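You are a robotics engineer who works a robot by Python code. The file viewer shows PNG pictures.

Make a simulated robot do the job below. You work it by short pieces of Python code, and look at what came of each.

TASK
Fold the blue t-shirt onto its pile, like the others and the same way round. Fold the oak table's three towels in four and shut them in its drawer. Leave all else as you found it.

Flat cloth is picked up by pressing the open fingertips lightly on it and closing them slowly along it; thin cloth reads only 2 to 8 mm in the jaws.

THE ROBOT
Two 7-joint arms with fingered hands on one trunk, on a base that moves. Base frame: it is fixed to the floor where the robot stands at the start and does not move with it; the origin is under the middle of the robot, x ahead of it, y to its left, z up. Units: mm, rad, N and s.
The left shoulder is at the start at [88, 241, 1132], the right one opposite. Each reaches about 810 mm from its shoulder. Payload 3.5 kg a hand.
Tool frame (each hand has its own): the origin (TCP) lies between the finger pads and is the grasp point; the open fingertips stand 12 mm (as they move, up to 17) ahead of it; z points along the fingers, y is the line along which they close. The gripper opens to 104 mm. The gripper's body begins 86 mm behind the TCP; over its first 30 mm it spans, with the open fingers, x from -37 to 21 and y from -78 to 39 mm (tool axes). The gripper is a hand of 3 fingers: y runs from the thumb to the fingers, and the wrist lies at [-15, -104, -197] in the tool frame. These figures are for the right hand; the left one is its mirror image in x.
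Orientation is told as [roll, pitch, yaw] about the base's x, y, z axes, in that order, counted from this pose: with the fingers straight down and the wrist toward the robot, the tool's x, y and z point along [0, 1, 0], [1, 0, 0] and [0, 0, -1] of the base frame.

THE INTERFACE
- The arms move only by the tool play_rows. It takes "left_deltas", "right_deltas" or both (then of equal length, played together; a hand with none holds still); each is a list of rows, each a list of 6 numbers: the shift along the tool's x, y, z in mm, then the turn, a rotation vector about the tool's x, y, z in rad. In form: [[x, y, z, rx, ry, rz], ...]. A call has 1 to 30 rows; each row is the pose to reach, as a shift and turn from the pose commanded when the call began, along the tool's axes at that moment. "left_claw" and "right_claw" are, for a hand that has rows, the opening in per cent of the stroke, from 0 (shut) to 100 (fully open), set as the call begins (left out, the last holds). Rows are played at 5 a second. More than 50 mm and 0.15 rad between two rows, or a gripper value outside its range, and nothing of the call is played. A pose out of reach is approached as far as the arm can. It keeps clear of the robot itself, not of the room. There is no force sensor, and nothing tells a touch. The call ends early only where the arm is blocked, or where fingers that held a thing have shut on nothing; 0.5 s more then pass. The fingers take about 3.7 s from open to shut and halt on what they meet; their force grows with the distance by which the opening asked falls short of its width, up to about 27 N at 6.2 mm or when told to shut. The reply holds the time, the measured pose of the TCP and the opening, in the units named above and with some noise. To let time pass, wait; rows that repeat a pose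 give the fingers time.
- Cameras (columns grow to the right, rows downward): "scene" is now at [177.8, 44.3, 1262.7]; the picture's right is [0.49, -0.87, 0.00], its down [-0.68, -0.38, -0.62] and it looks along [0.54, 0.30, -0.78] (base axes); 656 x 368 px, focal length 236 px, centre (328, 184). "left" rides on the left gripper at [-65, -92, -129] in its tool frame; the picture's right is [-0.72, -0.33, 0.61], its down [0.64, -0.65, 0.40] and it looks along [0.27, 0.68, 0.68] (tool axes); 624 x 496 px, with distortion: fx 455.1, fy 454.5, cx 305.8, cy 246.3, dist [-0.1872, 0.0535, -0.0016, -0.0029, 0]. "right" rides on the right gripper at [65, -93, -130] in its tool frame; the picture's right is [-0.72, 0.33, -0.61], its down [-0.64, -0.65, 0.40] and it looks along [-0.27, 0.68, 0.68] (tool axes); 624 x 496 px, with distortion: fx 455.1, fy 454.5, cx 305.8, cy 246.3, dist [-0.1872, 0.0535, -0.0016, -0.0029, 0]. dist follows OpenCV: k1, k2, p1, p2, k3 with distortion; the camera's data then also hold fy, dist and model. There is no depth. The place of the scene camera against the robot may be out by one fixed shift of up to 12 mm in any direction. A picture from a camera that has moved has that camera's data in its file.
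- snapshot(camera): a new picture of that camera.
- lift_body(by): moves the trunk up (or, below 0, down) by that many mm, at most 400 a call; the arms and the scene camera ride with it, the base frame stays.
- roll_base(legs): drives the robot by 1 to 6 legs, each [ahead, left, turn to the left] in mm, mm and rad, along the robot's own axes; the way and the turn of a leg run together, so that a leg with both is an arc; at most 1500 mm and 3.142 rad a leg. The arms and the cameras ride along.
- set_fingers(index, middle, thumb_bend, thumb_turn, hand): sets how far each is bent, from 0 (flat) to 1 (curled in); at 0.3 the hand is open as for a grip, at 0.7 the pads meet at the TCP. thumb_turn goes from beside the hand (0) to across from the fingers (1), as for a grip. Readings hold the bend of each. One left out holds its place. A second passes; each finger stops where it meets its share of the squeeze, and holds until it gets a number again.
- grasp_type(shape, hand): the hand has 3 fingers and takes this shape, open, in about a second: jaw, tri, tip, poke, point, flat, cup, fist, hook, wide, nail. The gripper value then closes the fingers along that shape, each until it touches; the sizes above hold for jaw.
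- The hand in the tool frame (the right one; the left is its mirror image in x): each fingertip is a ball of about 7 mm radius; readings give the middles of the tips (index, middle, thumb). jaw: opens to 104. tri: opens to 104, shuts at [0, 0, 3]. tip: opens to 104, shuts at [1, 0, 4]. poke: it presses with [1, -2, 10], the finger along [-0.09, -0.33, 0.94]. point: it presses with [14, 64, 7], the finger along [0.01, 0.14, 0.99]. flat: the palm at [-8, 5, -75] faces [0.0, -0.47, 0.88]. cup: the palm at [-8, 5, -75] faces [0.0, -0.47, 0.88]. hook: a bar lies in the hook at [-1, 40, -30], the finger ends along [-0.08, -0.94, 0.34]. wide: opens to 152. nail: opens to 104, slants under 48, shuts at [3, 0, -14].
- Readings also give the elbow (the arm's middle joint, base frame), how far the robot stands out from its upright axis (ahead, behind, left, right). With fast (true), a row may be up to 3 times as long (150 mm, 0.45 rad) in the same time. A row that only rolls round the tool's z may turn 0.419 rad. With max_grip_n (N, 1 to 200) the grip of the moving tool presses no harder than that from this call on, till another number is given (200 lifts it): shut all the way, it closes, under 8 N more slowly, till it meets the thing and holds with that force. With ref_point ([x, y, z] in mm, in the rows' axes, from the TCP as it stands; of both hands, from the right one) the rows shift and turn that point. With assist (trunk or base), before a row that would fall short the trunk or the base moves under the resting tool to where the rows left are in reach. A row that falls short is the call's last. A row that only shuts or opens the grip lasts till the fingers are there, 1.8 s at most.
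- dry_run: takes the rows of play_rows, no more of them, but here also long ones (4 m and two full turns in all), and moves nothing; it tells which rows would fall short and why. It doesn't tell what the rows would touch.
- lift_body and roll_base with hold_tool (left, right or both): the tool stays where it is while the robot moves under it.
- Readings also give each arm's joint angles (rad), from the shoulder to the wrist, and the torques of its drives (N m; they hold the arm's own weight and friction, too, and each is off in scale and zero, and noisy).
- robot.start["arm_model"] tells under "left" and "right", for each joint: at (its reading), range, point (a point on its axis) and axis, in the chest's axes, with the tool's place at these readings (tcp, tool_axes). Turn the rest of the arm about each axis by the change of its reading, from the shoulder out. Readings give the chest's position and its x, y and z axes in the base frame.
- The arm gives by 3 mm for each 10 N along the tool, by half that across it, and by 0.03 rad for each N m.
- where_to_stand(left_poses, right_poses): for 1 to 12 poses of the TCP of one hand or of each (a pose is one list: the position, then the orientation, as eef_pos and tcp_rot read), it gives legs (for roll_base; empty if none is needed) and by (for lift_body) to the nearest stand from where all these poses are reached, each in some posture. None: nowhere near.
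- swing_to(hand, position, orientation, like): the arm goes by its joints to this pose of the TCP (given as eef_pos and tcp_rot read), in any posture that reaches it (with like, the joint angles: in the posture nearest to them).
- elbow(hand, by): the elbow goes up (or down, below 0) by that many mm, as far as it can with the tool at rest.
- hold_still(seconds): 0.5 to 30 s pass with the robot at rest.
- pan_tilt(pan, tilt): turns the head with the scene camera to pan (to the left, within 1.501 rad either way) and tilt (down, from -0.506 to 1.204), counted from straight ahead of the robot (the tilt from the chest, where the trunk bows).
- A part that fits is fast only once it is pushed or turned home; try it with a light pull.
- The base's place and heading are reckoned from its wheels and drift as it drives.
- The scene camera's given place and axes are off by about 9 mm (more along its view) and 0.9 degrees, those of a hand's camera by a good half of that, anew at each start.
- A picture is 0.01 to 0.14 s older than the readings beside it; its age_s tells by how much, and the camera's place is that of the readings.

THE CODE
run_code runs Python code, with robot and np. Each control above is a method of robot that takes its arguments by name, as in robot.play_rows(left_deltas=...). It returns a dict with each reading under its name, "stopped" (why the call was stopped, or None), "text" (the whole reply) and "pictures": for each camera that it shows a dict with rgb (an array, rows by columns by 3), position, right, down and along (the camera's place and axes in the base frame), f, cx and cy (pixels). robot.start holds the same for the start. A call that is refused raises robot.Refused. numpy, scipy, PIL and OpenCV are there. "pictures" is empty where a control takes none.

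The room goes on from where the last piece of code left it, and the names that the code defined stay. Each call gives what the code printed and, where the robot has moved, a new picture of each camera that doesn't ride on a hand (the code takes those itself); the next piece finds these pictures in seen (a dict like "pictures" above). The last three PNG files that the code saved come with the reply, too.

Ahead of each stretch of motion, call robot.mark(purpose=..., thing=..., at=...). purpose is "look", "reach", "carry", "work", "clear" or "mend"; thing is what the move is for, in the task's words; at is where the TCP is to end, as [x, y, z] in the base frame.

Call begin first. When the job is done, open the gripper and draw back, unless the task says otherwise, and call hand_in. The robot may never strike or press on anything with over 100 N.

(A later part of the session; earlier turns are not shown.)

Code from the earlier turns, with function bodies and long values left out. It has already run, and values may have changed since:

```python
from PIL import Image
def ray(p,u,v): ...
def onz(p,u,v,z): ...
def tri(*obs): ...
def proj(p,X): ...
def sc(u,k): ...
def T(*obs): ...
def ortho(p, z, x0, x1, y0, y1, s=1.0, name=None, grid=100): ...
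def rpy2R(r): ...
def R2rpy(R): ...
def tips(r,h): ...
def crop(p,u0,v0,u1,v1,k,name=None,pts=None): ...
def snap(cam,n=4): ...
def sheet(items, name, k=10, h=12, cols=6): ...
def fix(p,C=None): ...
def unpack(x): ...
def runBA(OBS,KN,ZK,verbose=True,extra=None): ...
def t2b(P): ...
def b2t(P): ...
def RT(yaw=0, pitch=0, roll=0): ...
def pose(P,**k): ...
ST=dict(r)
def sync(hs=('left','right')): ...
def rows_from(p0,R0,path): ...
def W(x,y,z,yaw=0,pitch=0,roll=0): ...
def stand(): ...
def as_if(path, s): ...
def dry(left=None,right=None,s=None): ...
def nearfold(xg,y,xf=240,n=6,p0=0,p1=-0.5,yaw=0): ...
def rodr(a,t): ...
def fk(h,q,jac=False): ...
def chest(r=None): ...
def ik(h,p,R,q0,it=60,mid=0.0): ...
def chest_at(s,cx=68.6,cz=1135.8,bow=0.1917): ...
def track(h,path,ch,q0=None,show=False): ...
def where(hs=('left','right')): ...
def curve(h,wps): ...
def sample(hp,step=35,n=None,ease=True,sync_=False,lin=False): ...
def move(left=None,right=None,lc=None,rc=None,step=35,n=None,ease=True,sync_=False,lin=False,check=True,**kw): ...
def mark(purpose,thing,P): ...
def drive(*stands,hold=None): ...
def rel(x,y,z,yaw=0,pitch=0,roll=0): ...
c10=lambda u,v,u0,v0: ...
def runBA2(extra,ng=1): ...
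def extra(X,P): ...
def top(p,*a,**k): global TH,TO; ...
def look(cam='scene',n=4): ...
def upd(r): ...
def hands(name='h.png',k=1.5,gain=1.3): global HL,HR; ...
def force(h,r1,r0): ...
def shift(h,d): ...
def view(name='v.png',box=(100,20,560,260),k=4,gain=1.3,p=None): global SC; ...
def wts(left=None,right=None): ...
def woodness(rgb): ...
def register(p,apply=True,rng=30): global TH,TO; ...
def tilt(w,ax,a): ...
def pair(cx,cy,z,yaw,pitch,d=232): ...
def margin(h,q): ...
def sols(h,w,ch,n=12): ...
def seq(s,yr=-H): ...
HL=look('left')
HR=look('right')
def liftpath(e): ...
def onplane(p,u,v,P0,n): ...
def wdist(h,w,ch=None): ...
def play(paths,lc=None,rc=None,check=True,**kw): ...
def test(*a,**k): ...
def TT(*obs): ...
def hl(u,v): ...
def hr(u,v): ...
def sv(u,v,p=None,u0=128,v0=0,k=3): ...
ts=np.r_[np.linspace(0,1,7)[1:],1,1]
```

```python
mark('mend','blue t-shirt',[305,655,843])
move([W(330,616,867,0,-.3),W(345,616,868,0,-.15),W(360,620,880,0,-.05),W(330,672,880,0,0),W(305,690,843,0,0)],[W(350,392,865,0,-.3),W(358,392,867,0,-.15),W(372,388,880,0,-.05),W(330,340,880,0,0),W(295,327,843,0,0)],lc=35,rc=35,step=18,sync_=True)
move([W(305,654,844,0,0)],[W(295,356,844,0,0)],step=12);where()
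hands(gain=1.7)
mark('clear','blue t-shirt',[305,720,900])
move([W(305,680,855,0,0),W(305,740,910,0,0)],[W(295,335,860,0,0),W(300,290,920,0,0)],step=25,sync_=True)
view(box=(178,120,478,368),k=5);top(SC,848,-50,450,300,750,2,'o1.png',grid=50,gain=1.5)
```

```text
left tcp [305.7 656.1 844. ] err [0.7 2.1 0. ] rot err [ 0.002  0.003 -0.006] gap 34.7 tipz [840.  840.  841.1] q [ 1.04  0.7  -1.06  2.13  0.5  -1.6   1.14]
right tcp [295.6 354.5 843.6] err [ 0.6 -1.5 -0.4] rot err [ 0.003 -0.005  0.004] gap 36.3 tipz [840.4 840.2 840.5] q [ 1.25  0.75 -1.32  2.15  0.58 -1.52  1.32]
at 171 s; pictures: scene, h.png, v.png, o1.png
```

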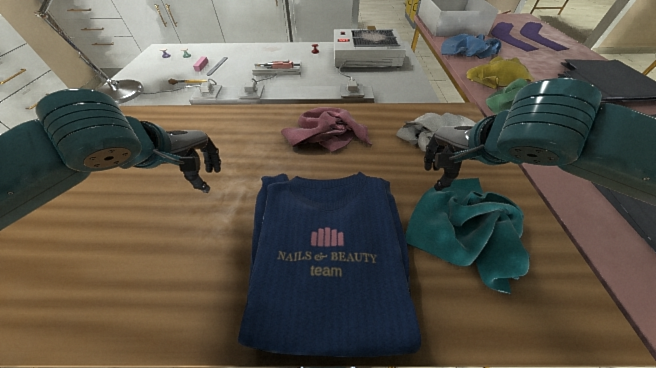

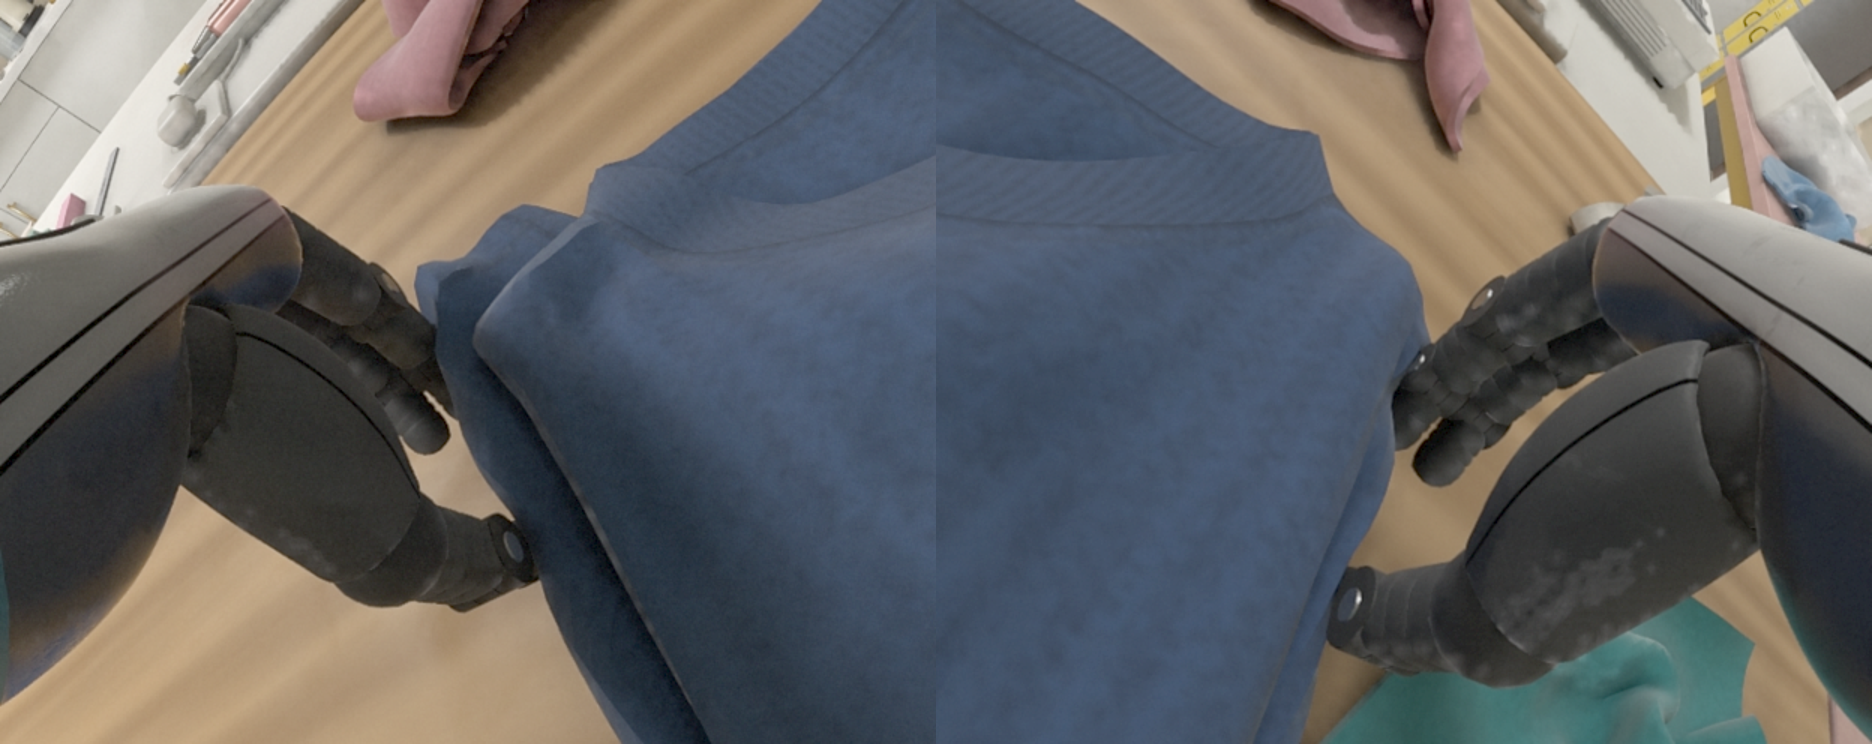

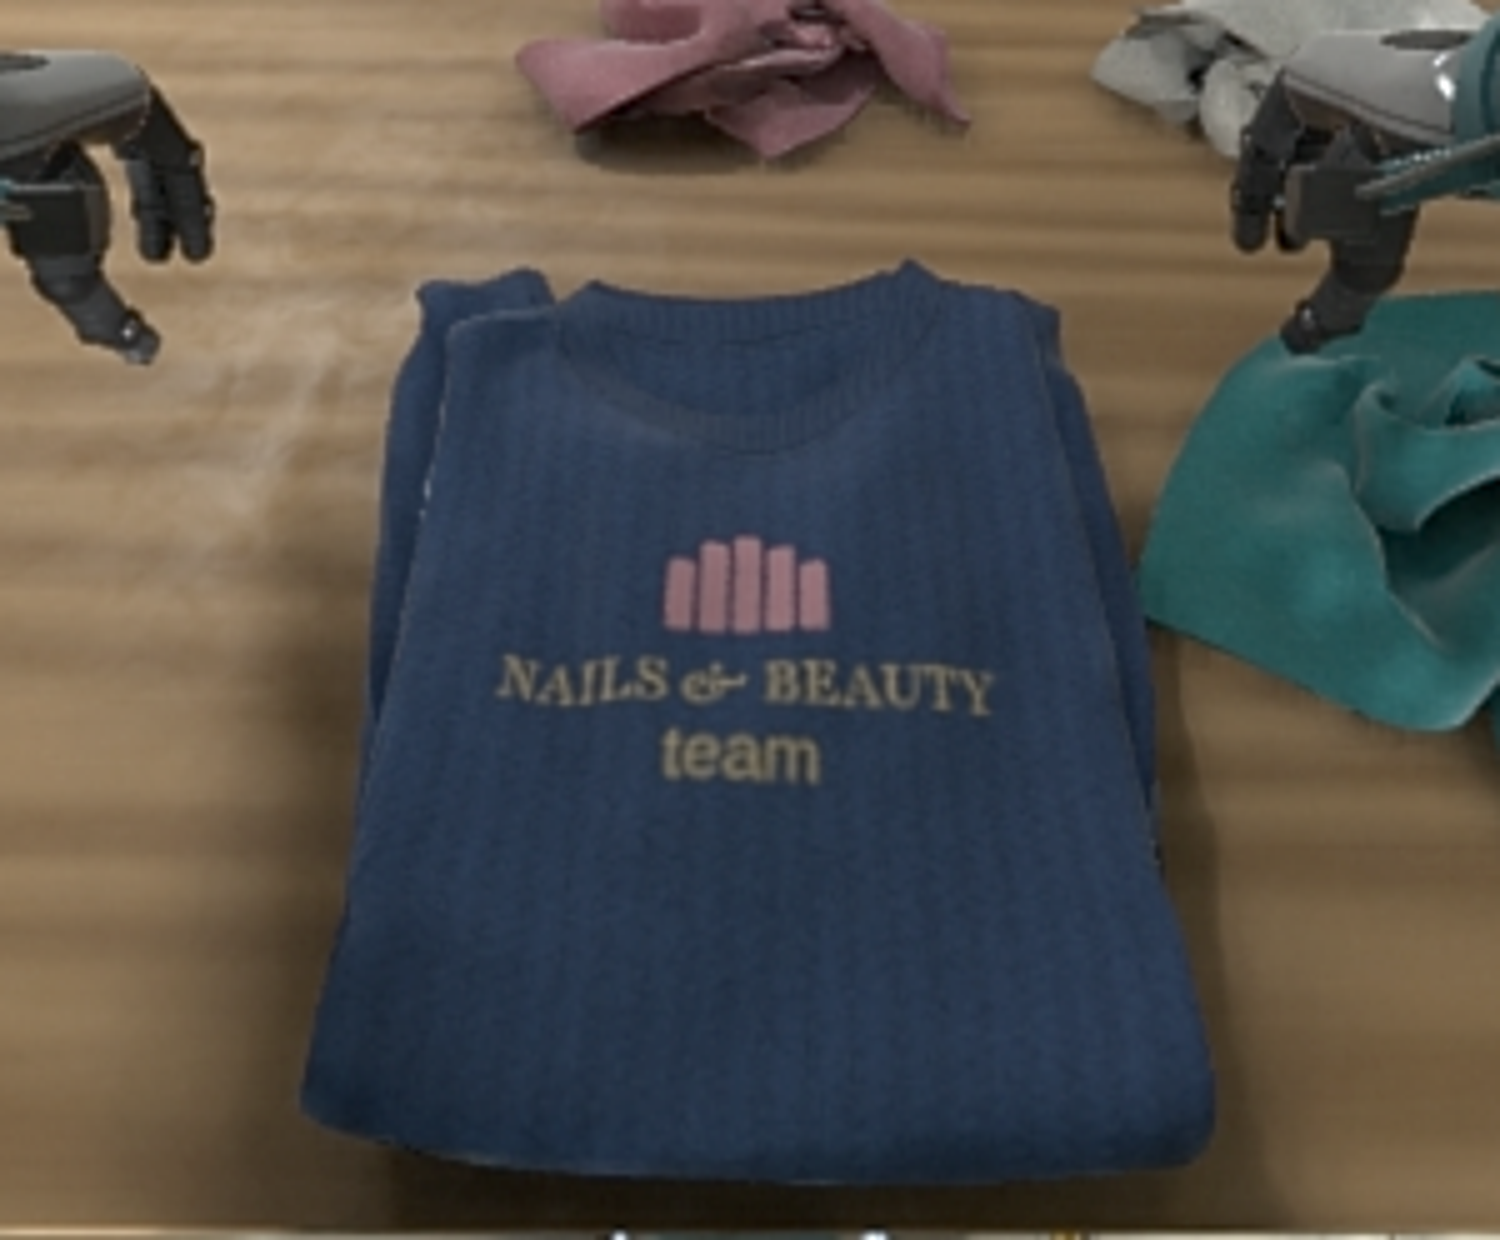

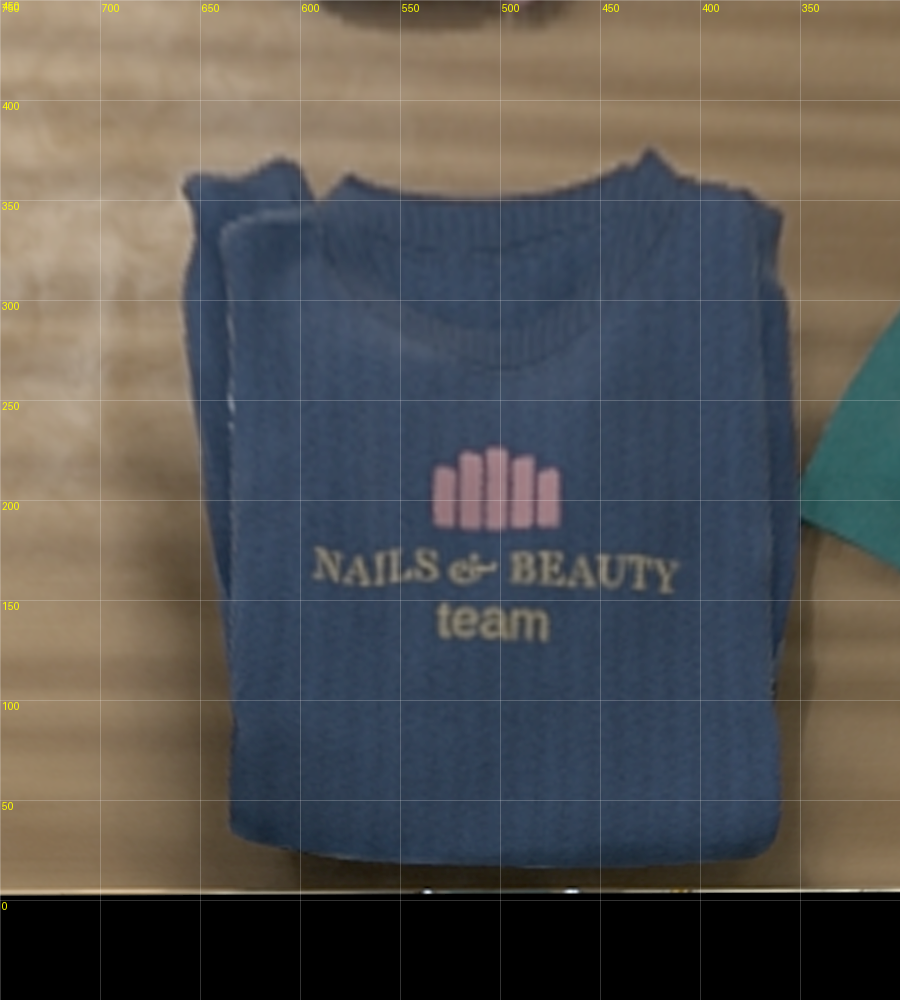

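```python
S6=SC
mark('reach','teal towel',[220,317,815])
drive((-200,240,0))
view(box=(128,60,528,368),k=4);register(SC);sync();where();print(stand());top(SC,804,50,750,-20,680,2,'o1.png',grid=50,gain=1.4);hands()
```

```text
stand [-200.345  246.281    0.005]
reg [-0.3847  0.1441  0.0051] {'far': (50, -0.2), 'right': (35, -0.1)}
left tcp [301.5 488.2 909.9] err [0. 0. 0.] rot err [0. 0. 0.] gap 35.5 tipz [906.  905.8 907.1] q [ 1.1   0.97 -0.88  2.22  0.79 -1.54  1.01]
right tcp [299.9  38.3 919.8] err [0. 0. 0.] rot err [0. 0. 0.] gap 35.5 tipz [916.  916.3 916.7] q [ 1.38  0.97 -1.18  2.23  0.85 -1.51  1.17]
[-199.9153  248.6677   -0.0003]
at 173 s; pictures: scene, v.png, o1.png, h.png
```

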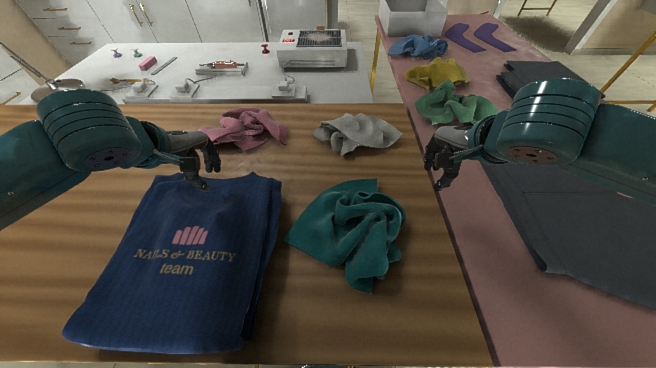

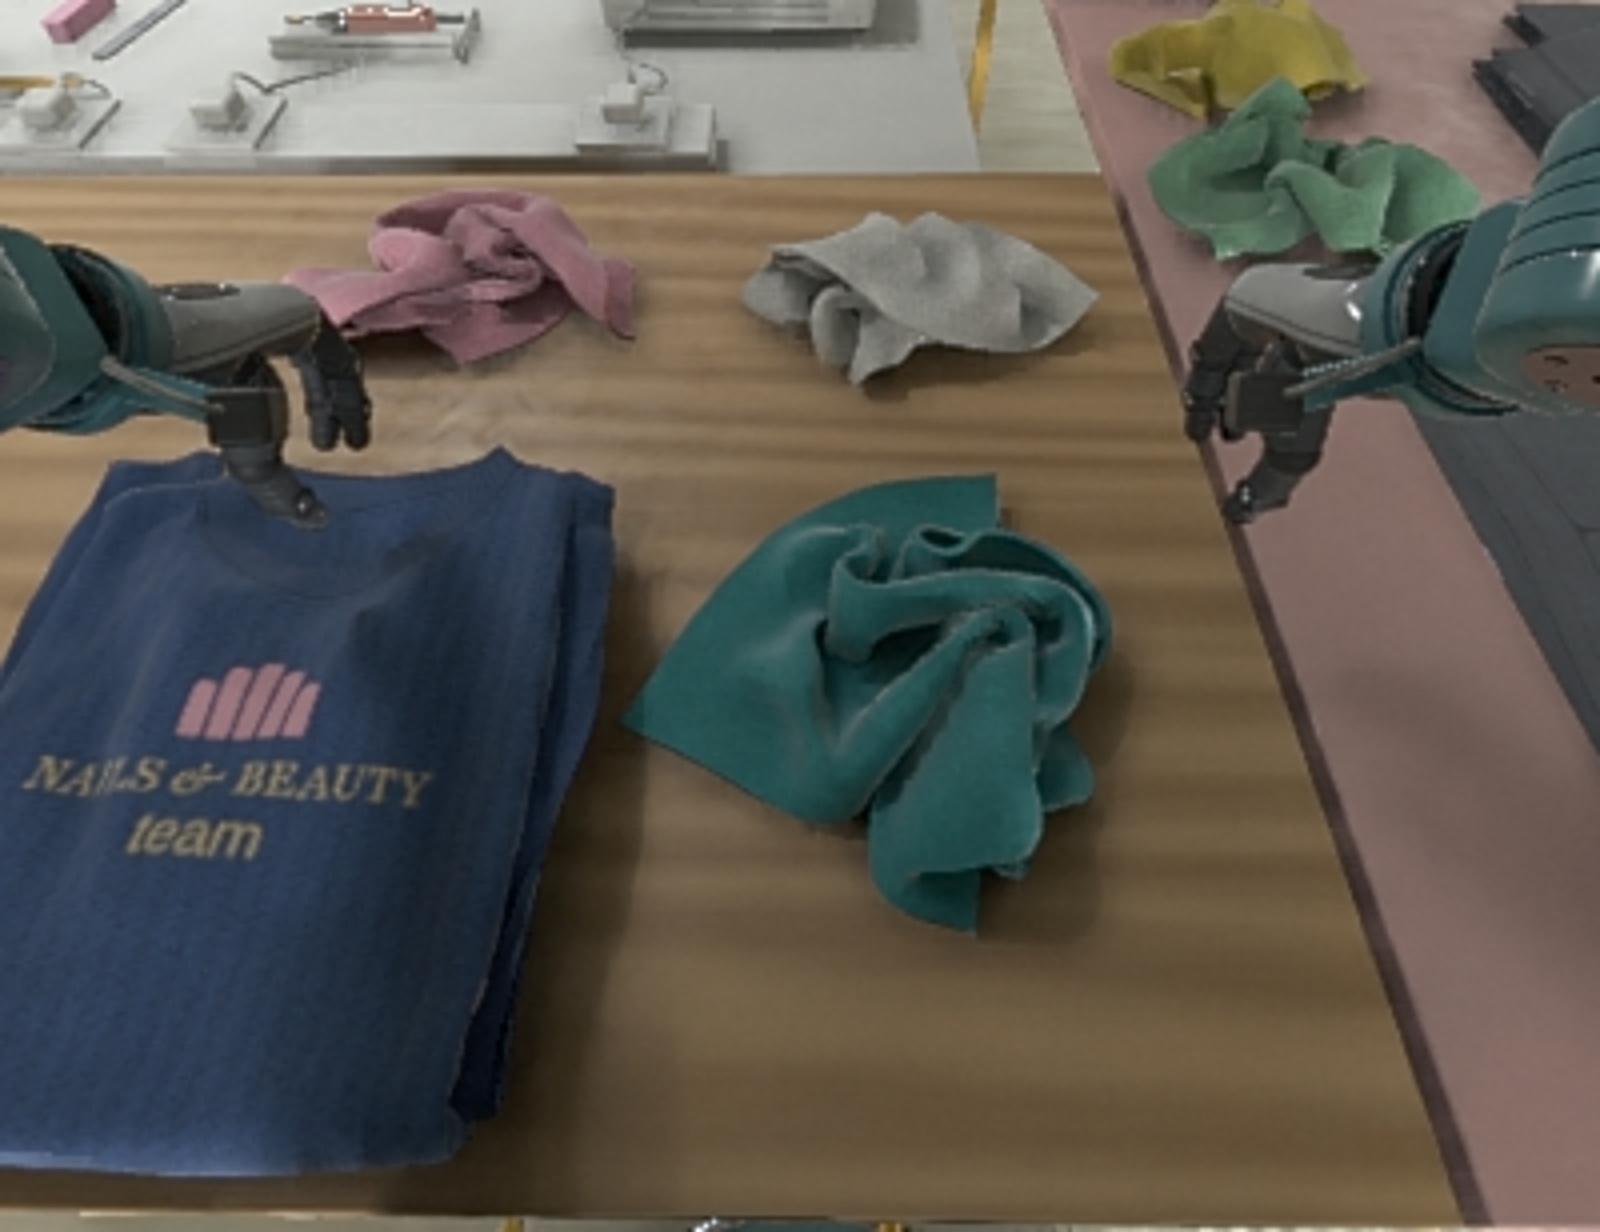

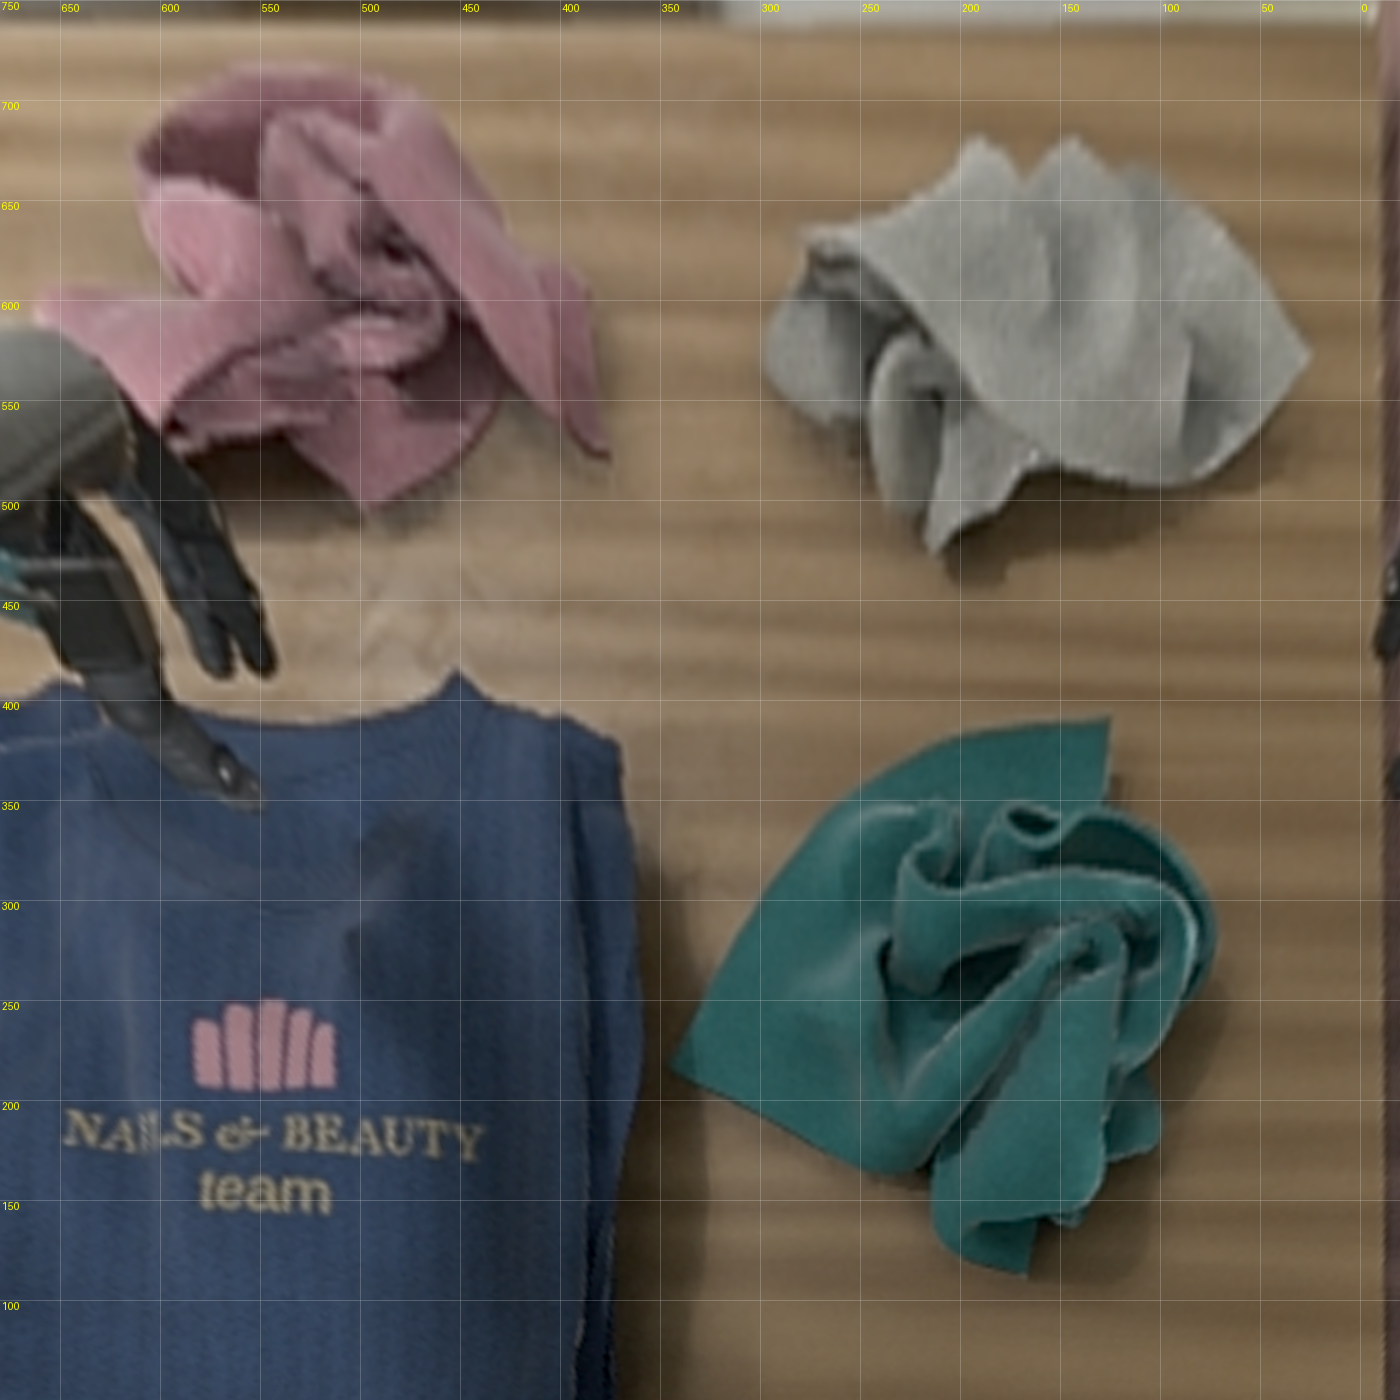

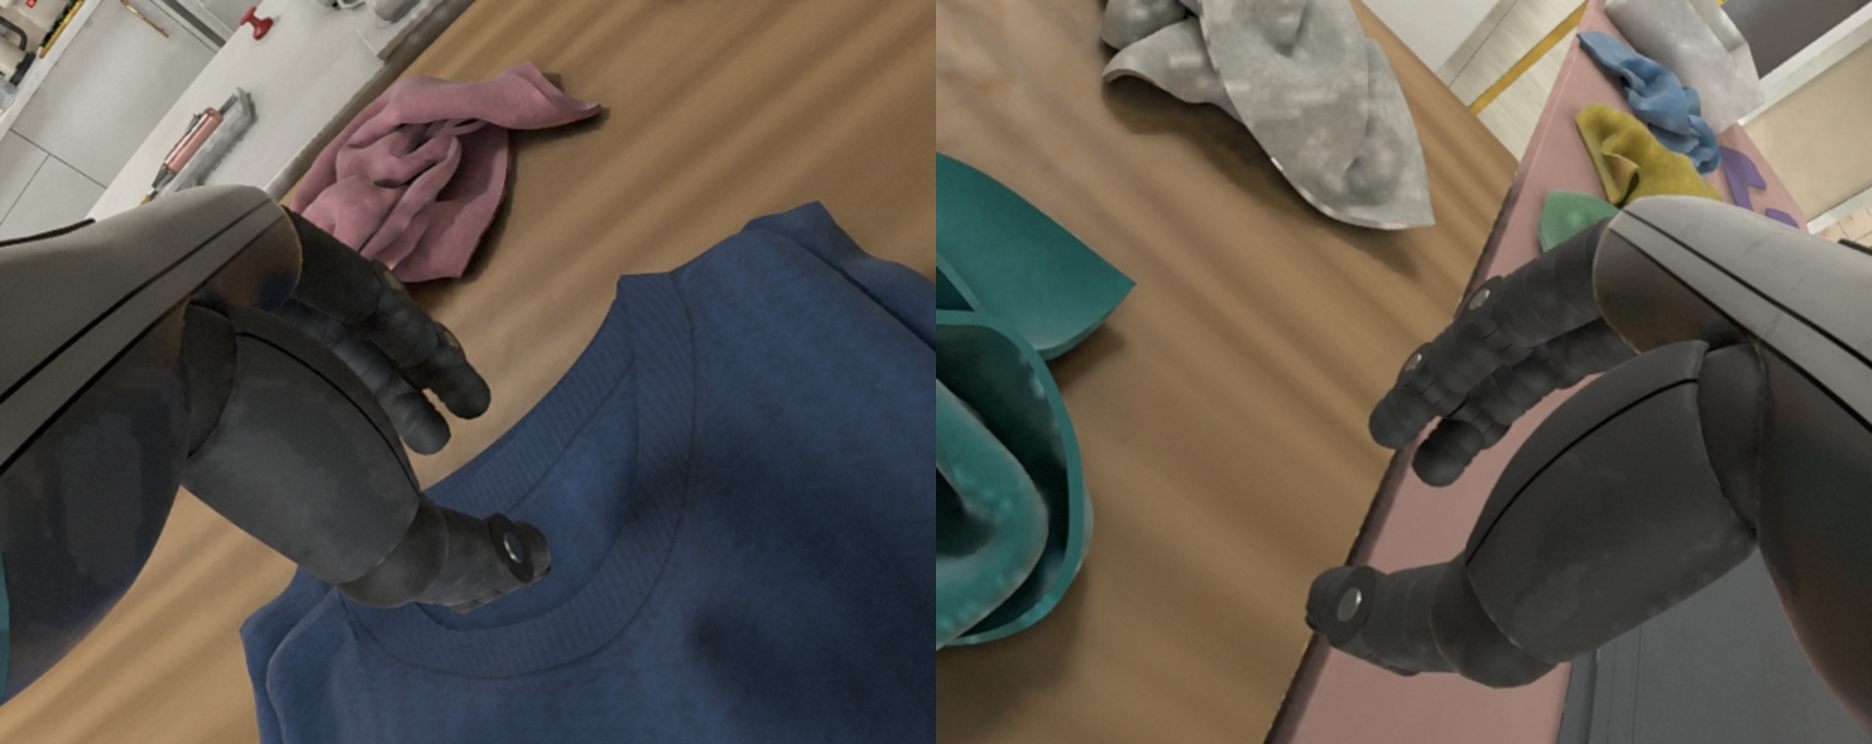

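```python
import inspect
view()
hands()
top(SC,804,-50,760,-50,760,1.2,'t.png',grid=50)
print(where())
```

```text
left tcp [301.5 488.2 909.9] err [0. 0. 0.] rot err [0. 0. 0.] gap 35.5 tipz [906.  905.8 907.1] q [ 1.1   0.97 -0.88  2.22  0.79 -1.54  1.01]
right tcp [299.9  38.3 919.8] err [0. 0. 0.] rot err [0. 0. 0.] gap 35.5 tipz [916.  916.3 916.7] q [ 1.38  0.97 -1.18  2.23  0.85 -1.51  1.17]
None
at 173 s; pictures: v.png, h.png, t.png
```

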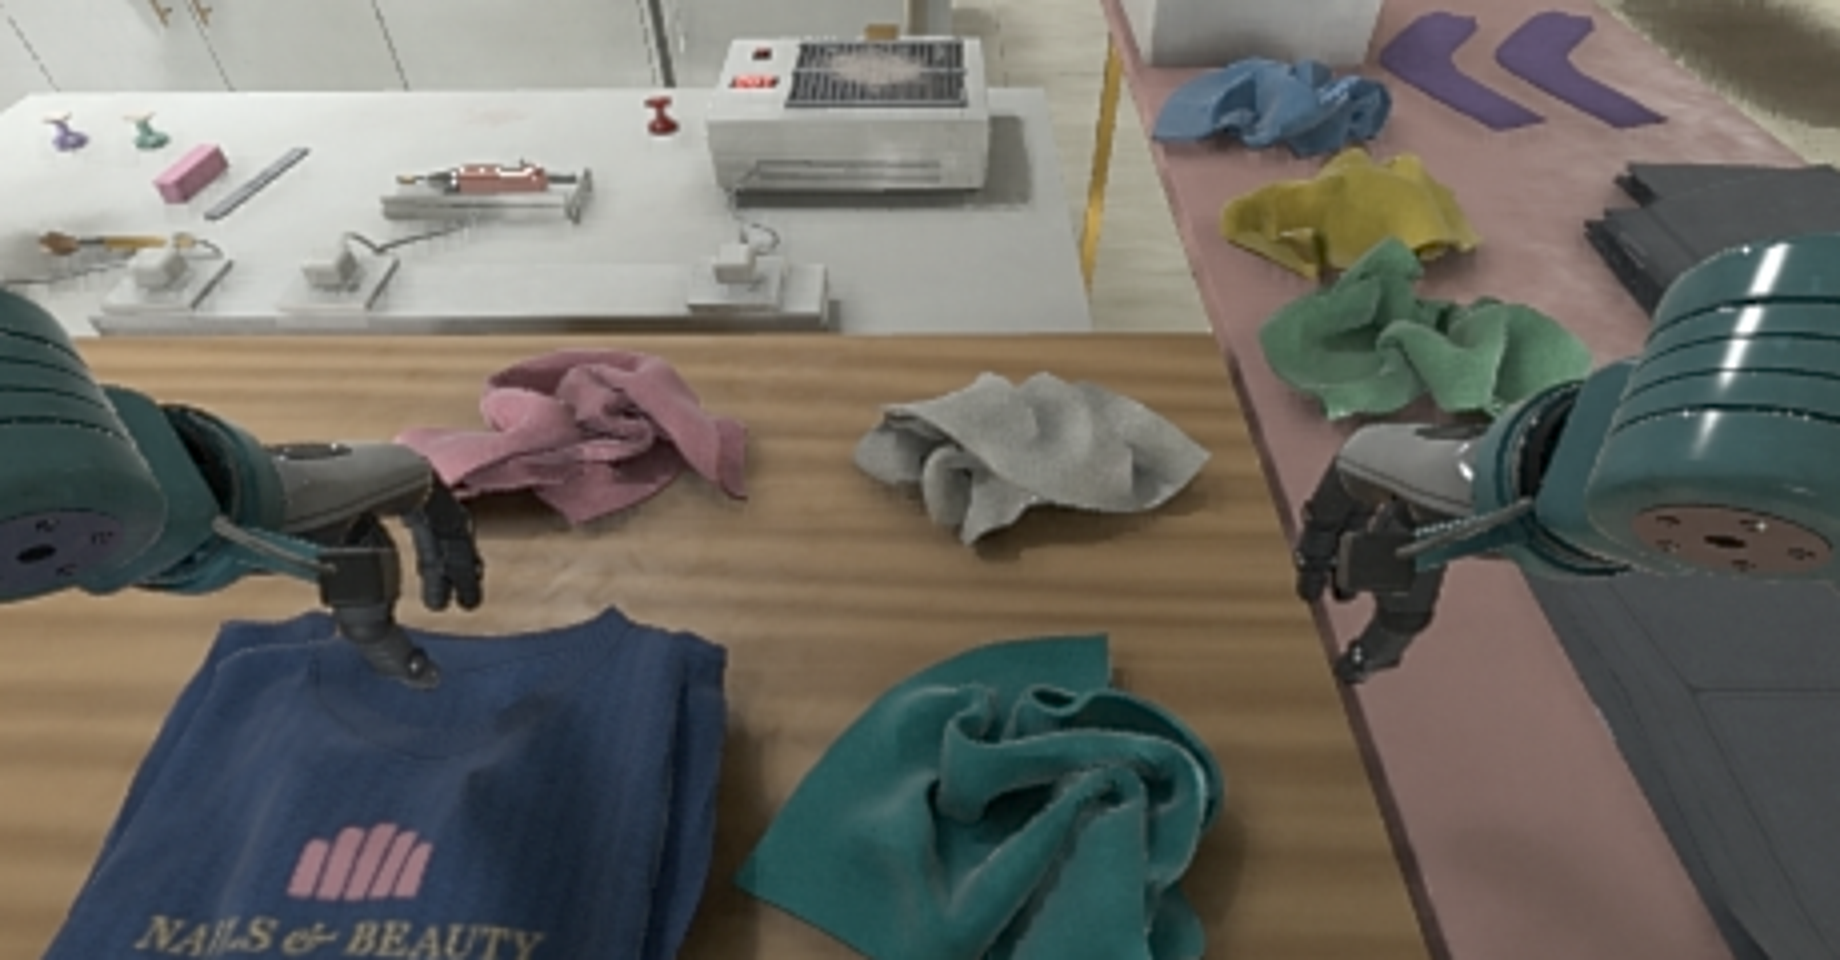

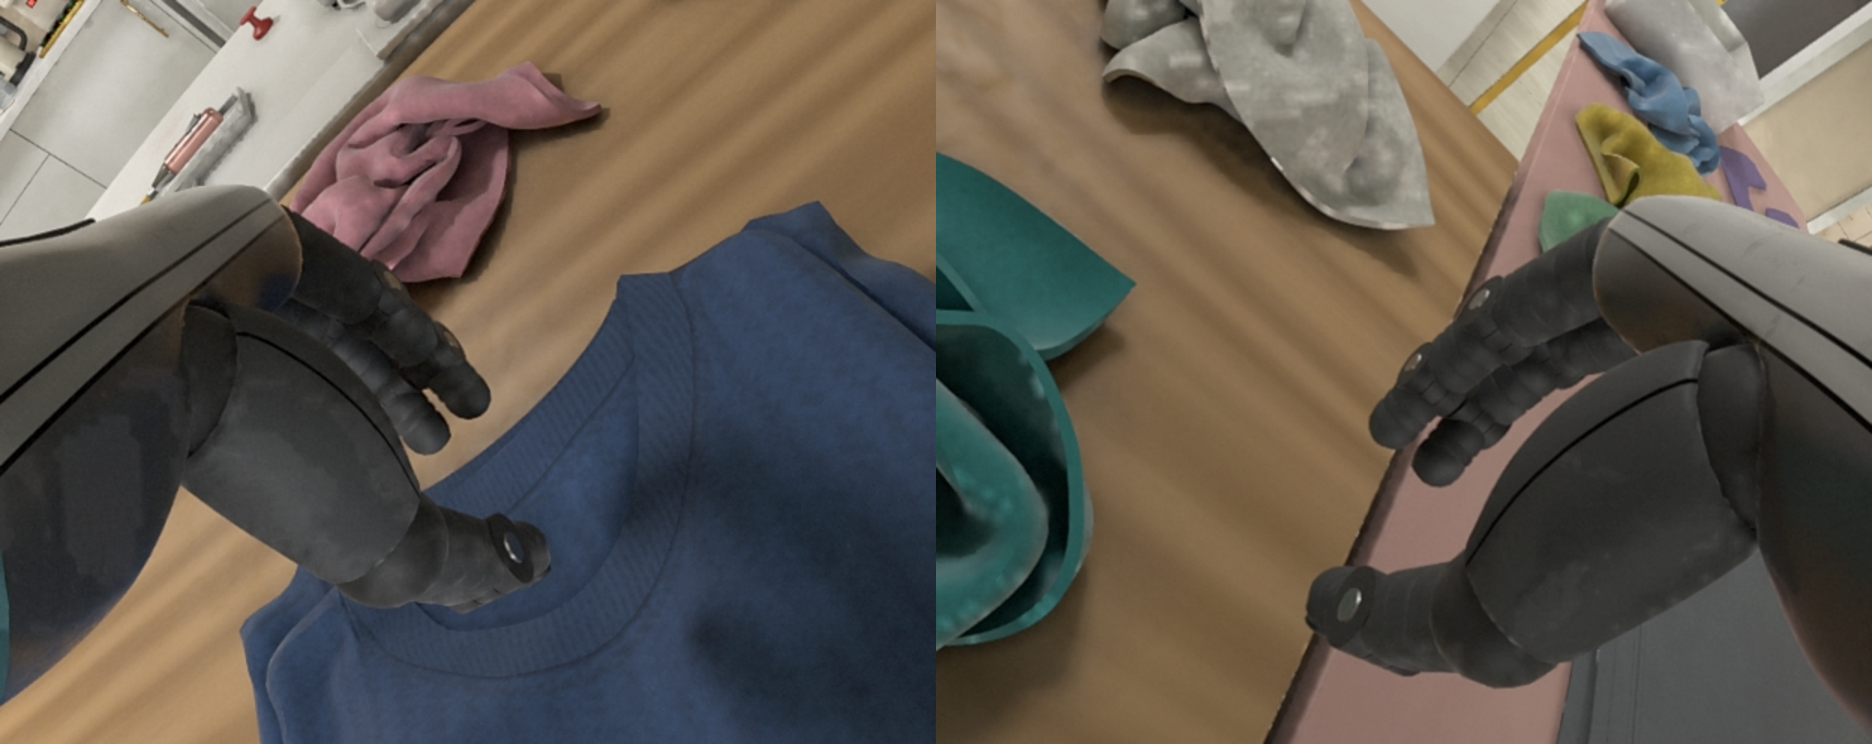

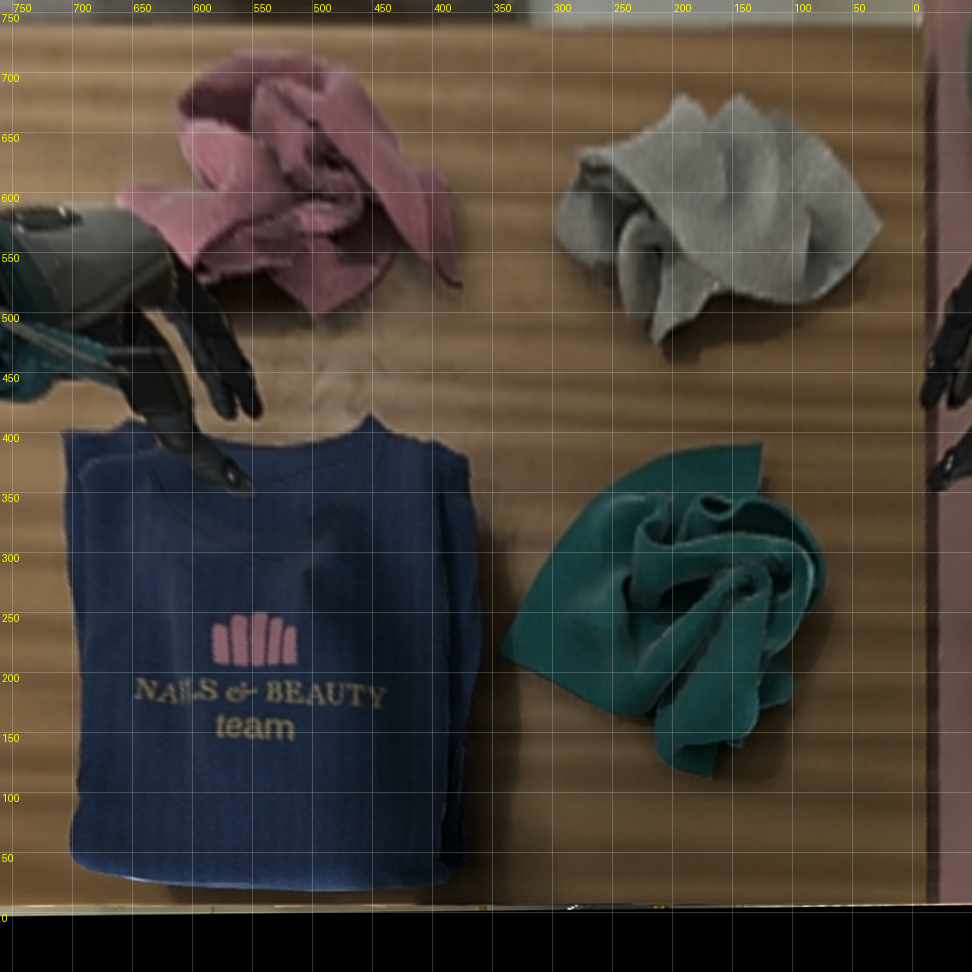

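```python
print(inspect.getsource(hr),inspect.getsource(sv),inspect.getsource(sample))
print('B',TT(hr(1136,283),sv(1108,634,SC,100,20,4)))
print('A',b2t(onz(fix(SC),100+736/4-.5,20+882/4-.5,804)))
print('grey tip',TT(hr(1434,226),sv(1211,455,SC,100,20,4)))
print('grey tip2',TT(hr(1103,78),sv(968,546,SC,100,20,4)))
print('grey label',TT(hr(1278,165),sv(1036,500,SC,100,20,4)))
L=[W(255,360,905,.2,.03),W(224,318,880,.34,.03),W(222,316,848,.34,.03)]
R=[W(350,125,895,0,.03),W(364,147,848,0,.03)]
print(test(left=L+[W(222,316,812,.34,.03)],right=R+[W(364,147,812,0,.03)]))
```

```text
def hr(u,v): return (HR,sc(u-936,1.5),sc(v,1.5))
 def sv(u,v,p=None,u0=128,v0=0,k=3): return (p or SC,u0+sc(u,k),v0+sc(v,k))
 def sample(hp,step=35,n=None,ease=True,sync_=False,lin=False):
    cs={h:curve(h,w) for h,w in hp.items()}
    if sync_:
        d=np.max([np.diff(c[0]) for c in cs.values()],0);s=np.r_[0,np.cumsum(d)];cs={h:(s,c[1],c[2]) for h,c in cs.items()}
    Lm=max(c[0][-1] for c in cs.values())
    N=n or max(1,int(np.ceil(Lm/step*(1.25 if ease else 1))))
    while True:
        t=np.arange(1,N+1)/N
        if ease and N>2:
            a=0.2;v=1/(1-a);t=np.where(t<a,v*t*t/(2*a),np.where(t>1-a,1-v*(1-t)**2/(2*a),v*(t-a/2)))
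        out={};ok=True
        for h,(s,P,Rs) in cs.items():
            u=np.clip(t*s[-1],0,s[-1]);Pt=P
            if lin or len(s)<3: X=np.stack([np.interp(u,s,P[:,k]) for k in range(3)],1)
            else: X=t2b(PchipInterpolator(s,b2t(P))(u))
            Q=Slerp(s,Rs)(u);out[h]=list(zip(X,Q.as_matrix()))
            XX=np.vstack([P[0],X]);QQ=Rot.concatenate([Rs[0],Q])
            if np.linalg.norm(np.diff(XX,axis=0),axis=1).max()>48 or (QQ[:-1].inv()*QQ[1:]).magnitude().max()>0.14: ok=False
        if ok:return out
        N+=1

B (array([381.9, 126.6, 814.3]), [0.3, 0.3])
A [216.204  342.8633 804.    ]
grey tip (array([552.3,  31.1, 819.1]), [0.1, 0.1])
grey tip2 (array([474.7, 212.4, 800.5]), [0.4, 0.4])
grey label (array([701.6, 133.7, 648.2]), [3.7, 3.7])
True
at 173 s; pictures: scene
```

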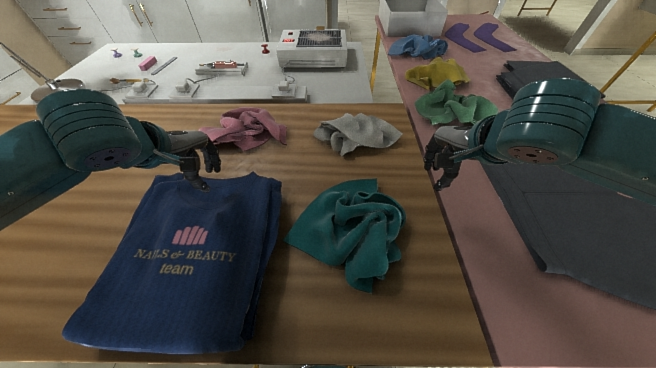

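```python
mark('reach','teal towel',[222,316,812])
L=[W(255,355,905,.2,.03),W(224,317,880,.34,.03),W(222,315,848,.34,.03)]
R=[W(345,125,895,0,.03),W(362,152,852,0,.03)]
move(left=L,right=R,lc=30,rc=28)
where();view(box=(200,110,480,310),k=5);hands()
```

```text
left tcp [221.8 314.9 847.9] err [-0.2 -0.1 -0.1] rot err [-0.001  0.002  0.   ] gap 30.8 tipz [844.5 844.8 844.2] q [ 1.55  0.34 -1.72  2.21  0.72 -1.92  2.14]
right tcp [361.7 151.9 852.2] err [-0.3 -0.1  0.2] rot err [-0.     0.003  0.001] gap 30.8 tipz [848.9 849.  847.5] q [ 1.33  0.53 -1.33  1.86  0.58 -1.47  1.26]
at 175 s; pictures: scene, v.png, h.png
```

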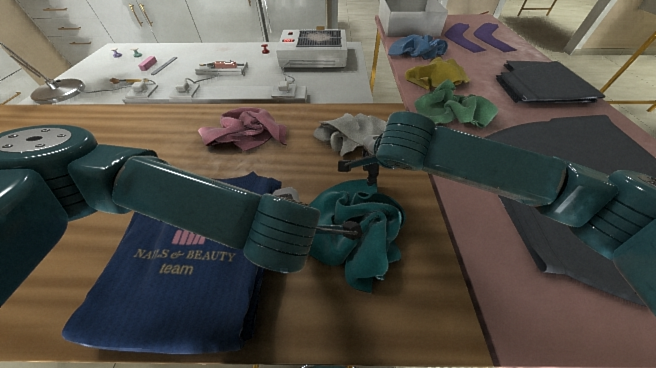

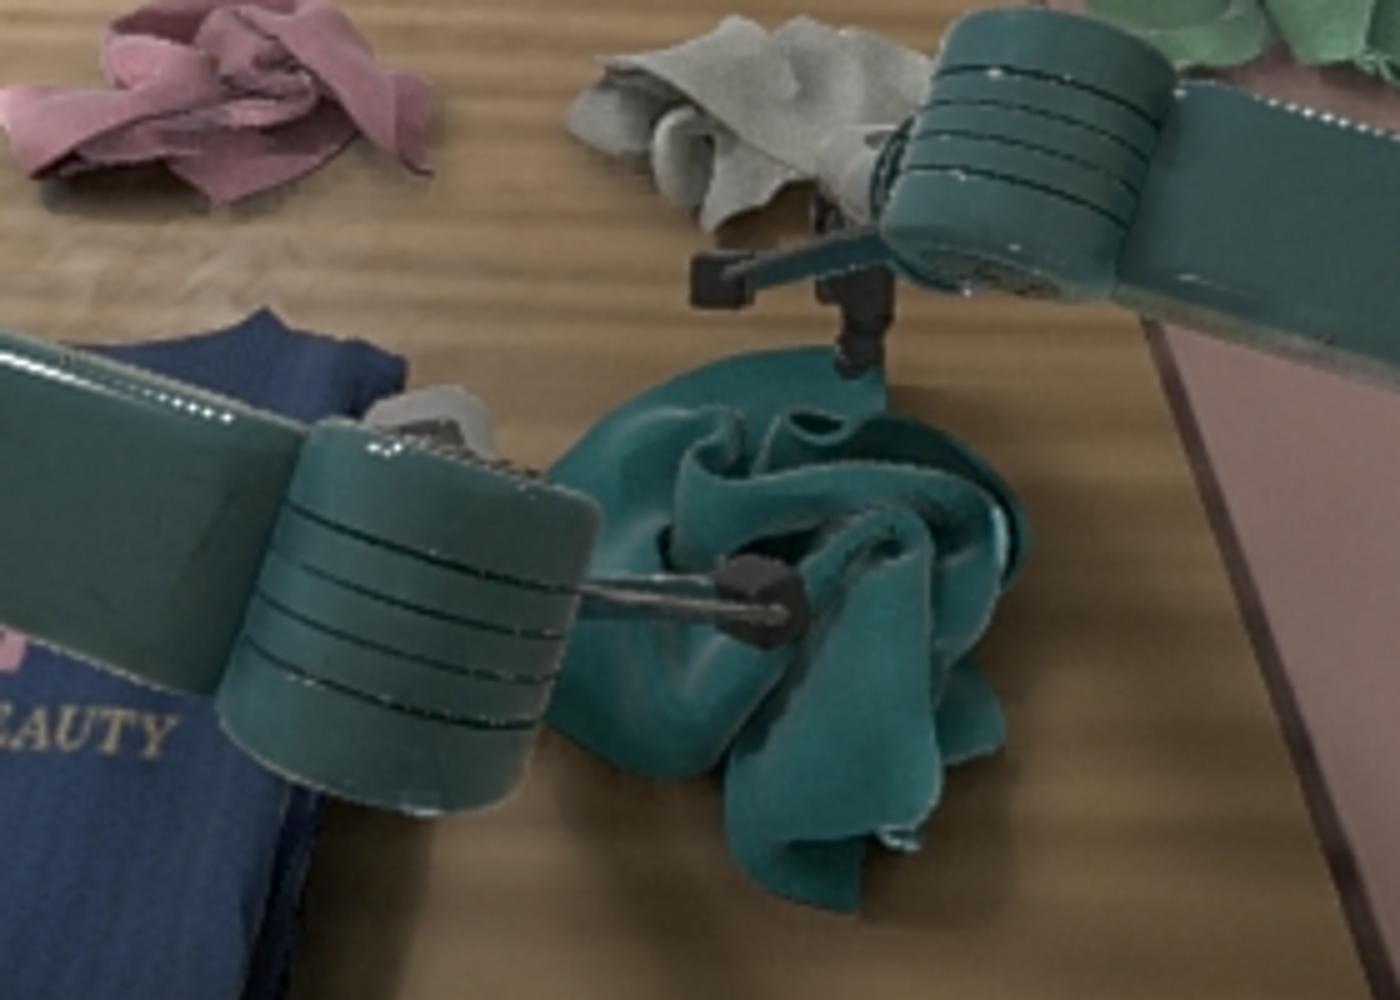

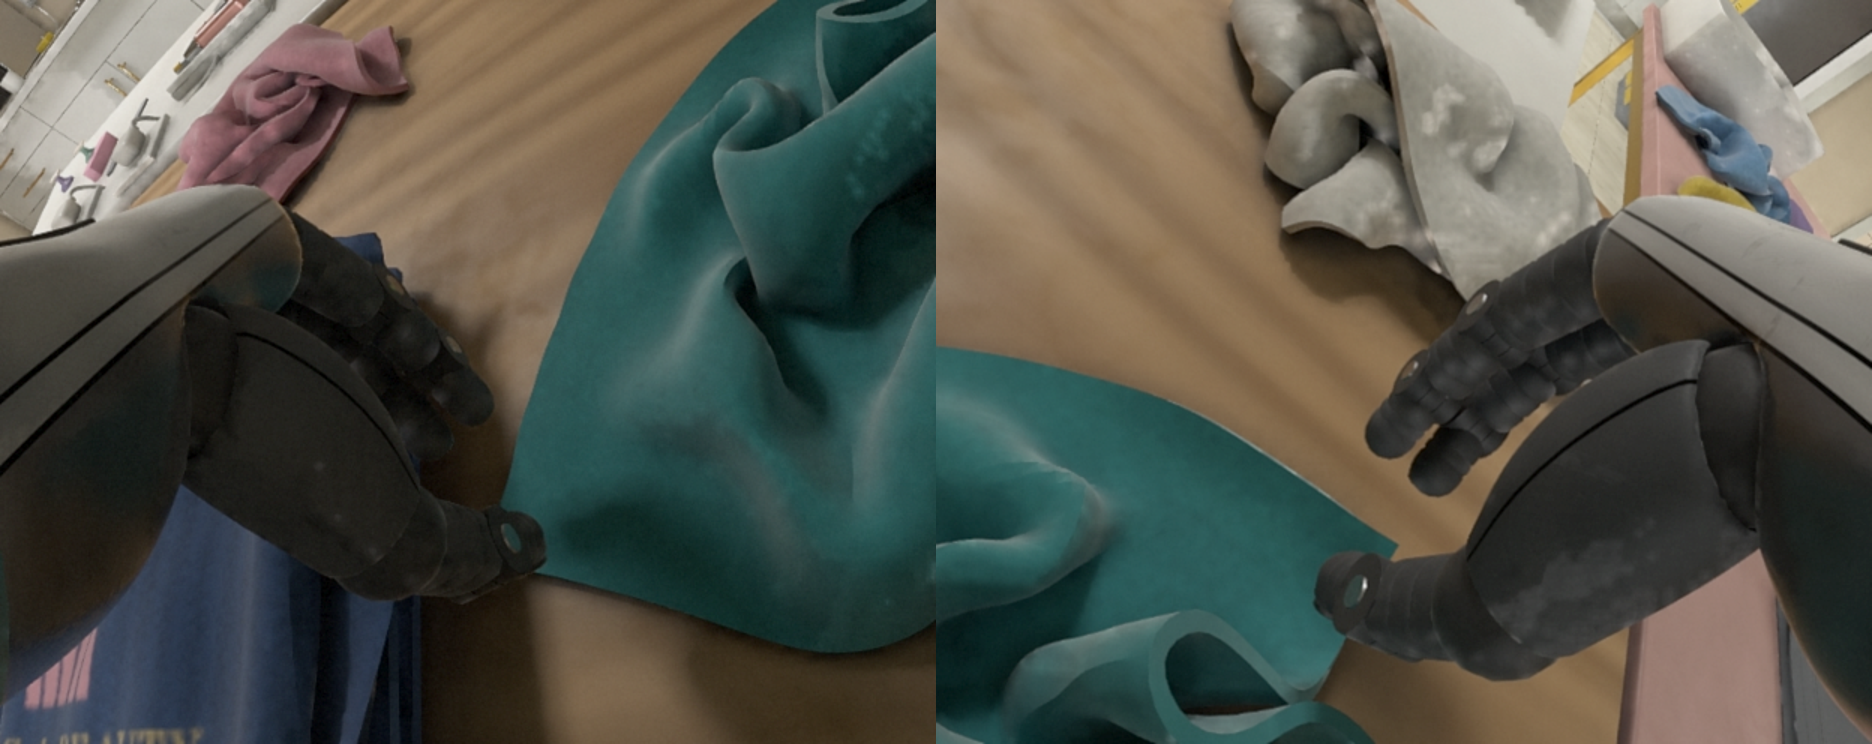

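```python
HL1,HR1,SC1=HL,HR,SC
from PIL import ImageDraw
def overlay(pts,name='h.png',src='h.png'):
    I=Image.open(src).convert('RGB');d=ImageDraw.Draw(I)
    for p,off in((HL,0),(HR,936)):
        uv=proj(fix(p),t2b(np.array(pts,float)))
        for (u,v) in uv:
            if np.isfinite(u) and 0<u<624 and 0<v<496:
                x,y=(u+.5)*1.5+off,(v+.5)*1.5;d.ellipse([x-5,y-5,x+5,y+5],outline=(255,255,0),width=2)
    I.save(name)
def foot(h,z,d=(0,0)):
    t=b2t(tips(ST,h));t[:,2]=z;t[:,:2]+=d;return t
print(foot('left',804).round(),foot('right',808).round())
overlay(np.vstack([foot('left',804),foot('right',808)]))
print('B',TT(hr(1398,545),sv(1108,634,S_:=seen['scene'] if False else SC,100,20,4)))
for z in (804,810,814): print(z,b2t(onz(fix(HR),*hr(1398,545)[1:],z)).round(1),b2t(onz(fix(HR),*hr(1260,432)[1:],z)).round(1))
print([b2t(onz(fix(HL),*hl(u,v)[1:],804)).round(1) for u,v in((503,500),(540,572),(520,430),(620,592))])
top(HL,804,150,330,230,400,4,'t.png',grid=20)
```

```text
[[245. 316. 804.]
 [240. 333. 804.]
 [200. 307. 804.]] [[384. 159. 808.]
 [383. 141. 808.]
 [340. 152. 808.]]
B (array([376.7, 127.6, 821. ]), [0.5, 0.5])
804 [389.3 117.4 804. ] [391.1 176.8 804. ]
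810 [385.1 120.9 810. ] [386.8 178.2 810. ]
814 [382.3 123.2 814. ] [384.  179.1 814. ]
[array([233.4, 334.3, 804. ]), array([205.6, 323.2, 804. ]), array([256.6, 324.6, 804. ]), array([193., 298., 804.])]
at 175 s; pictures: h.png, t.png
```

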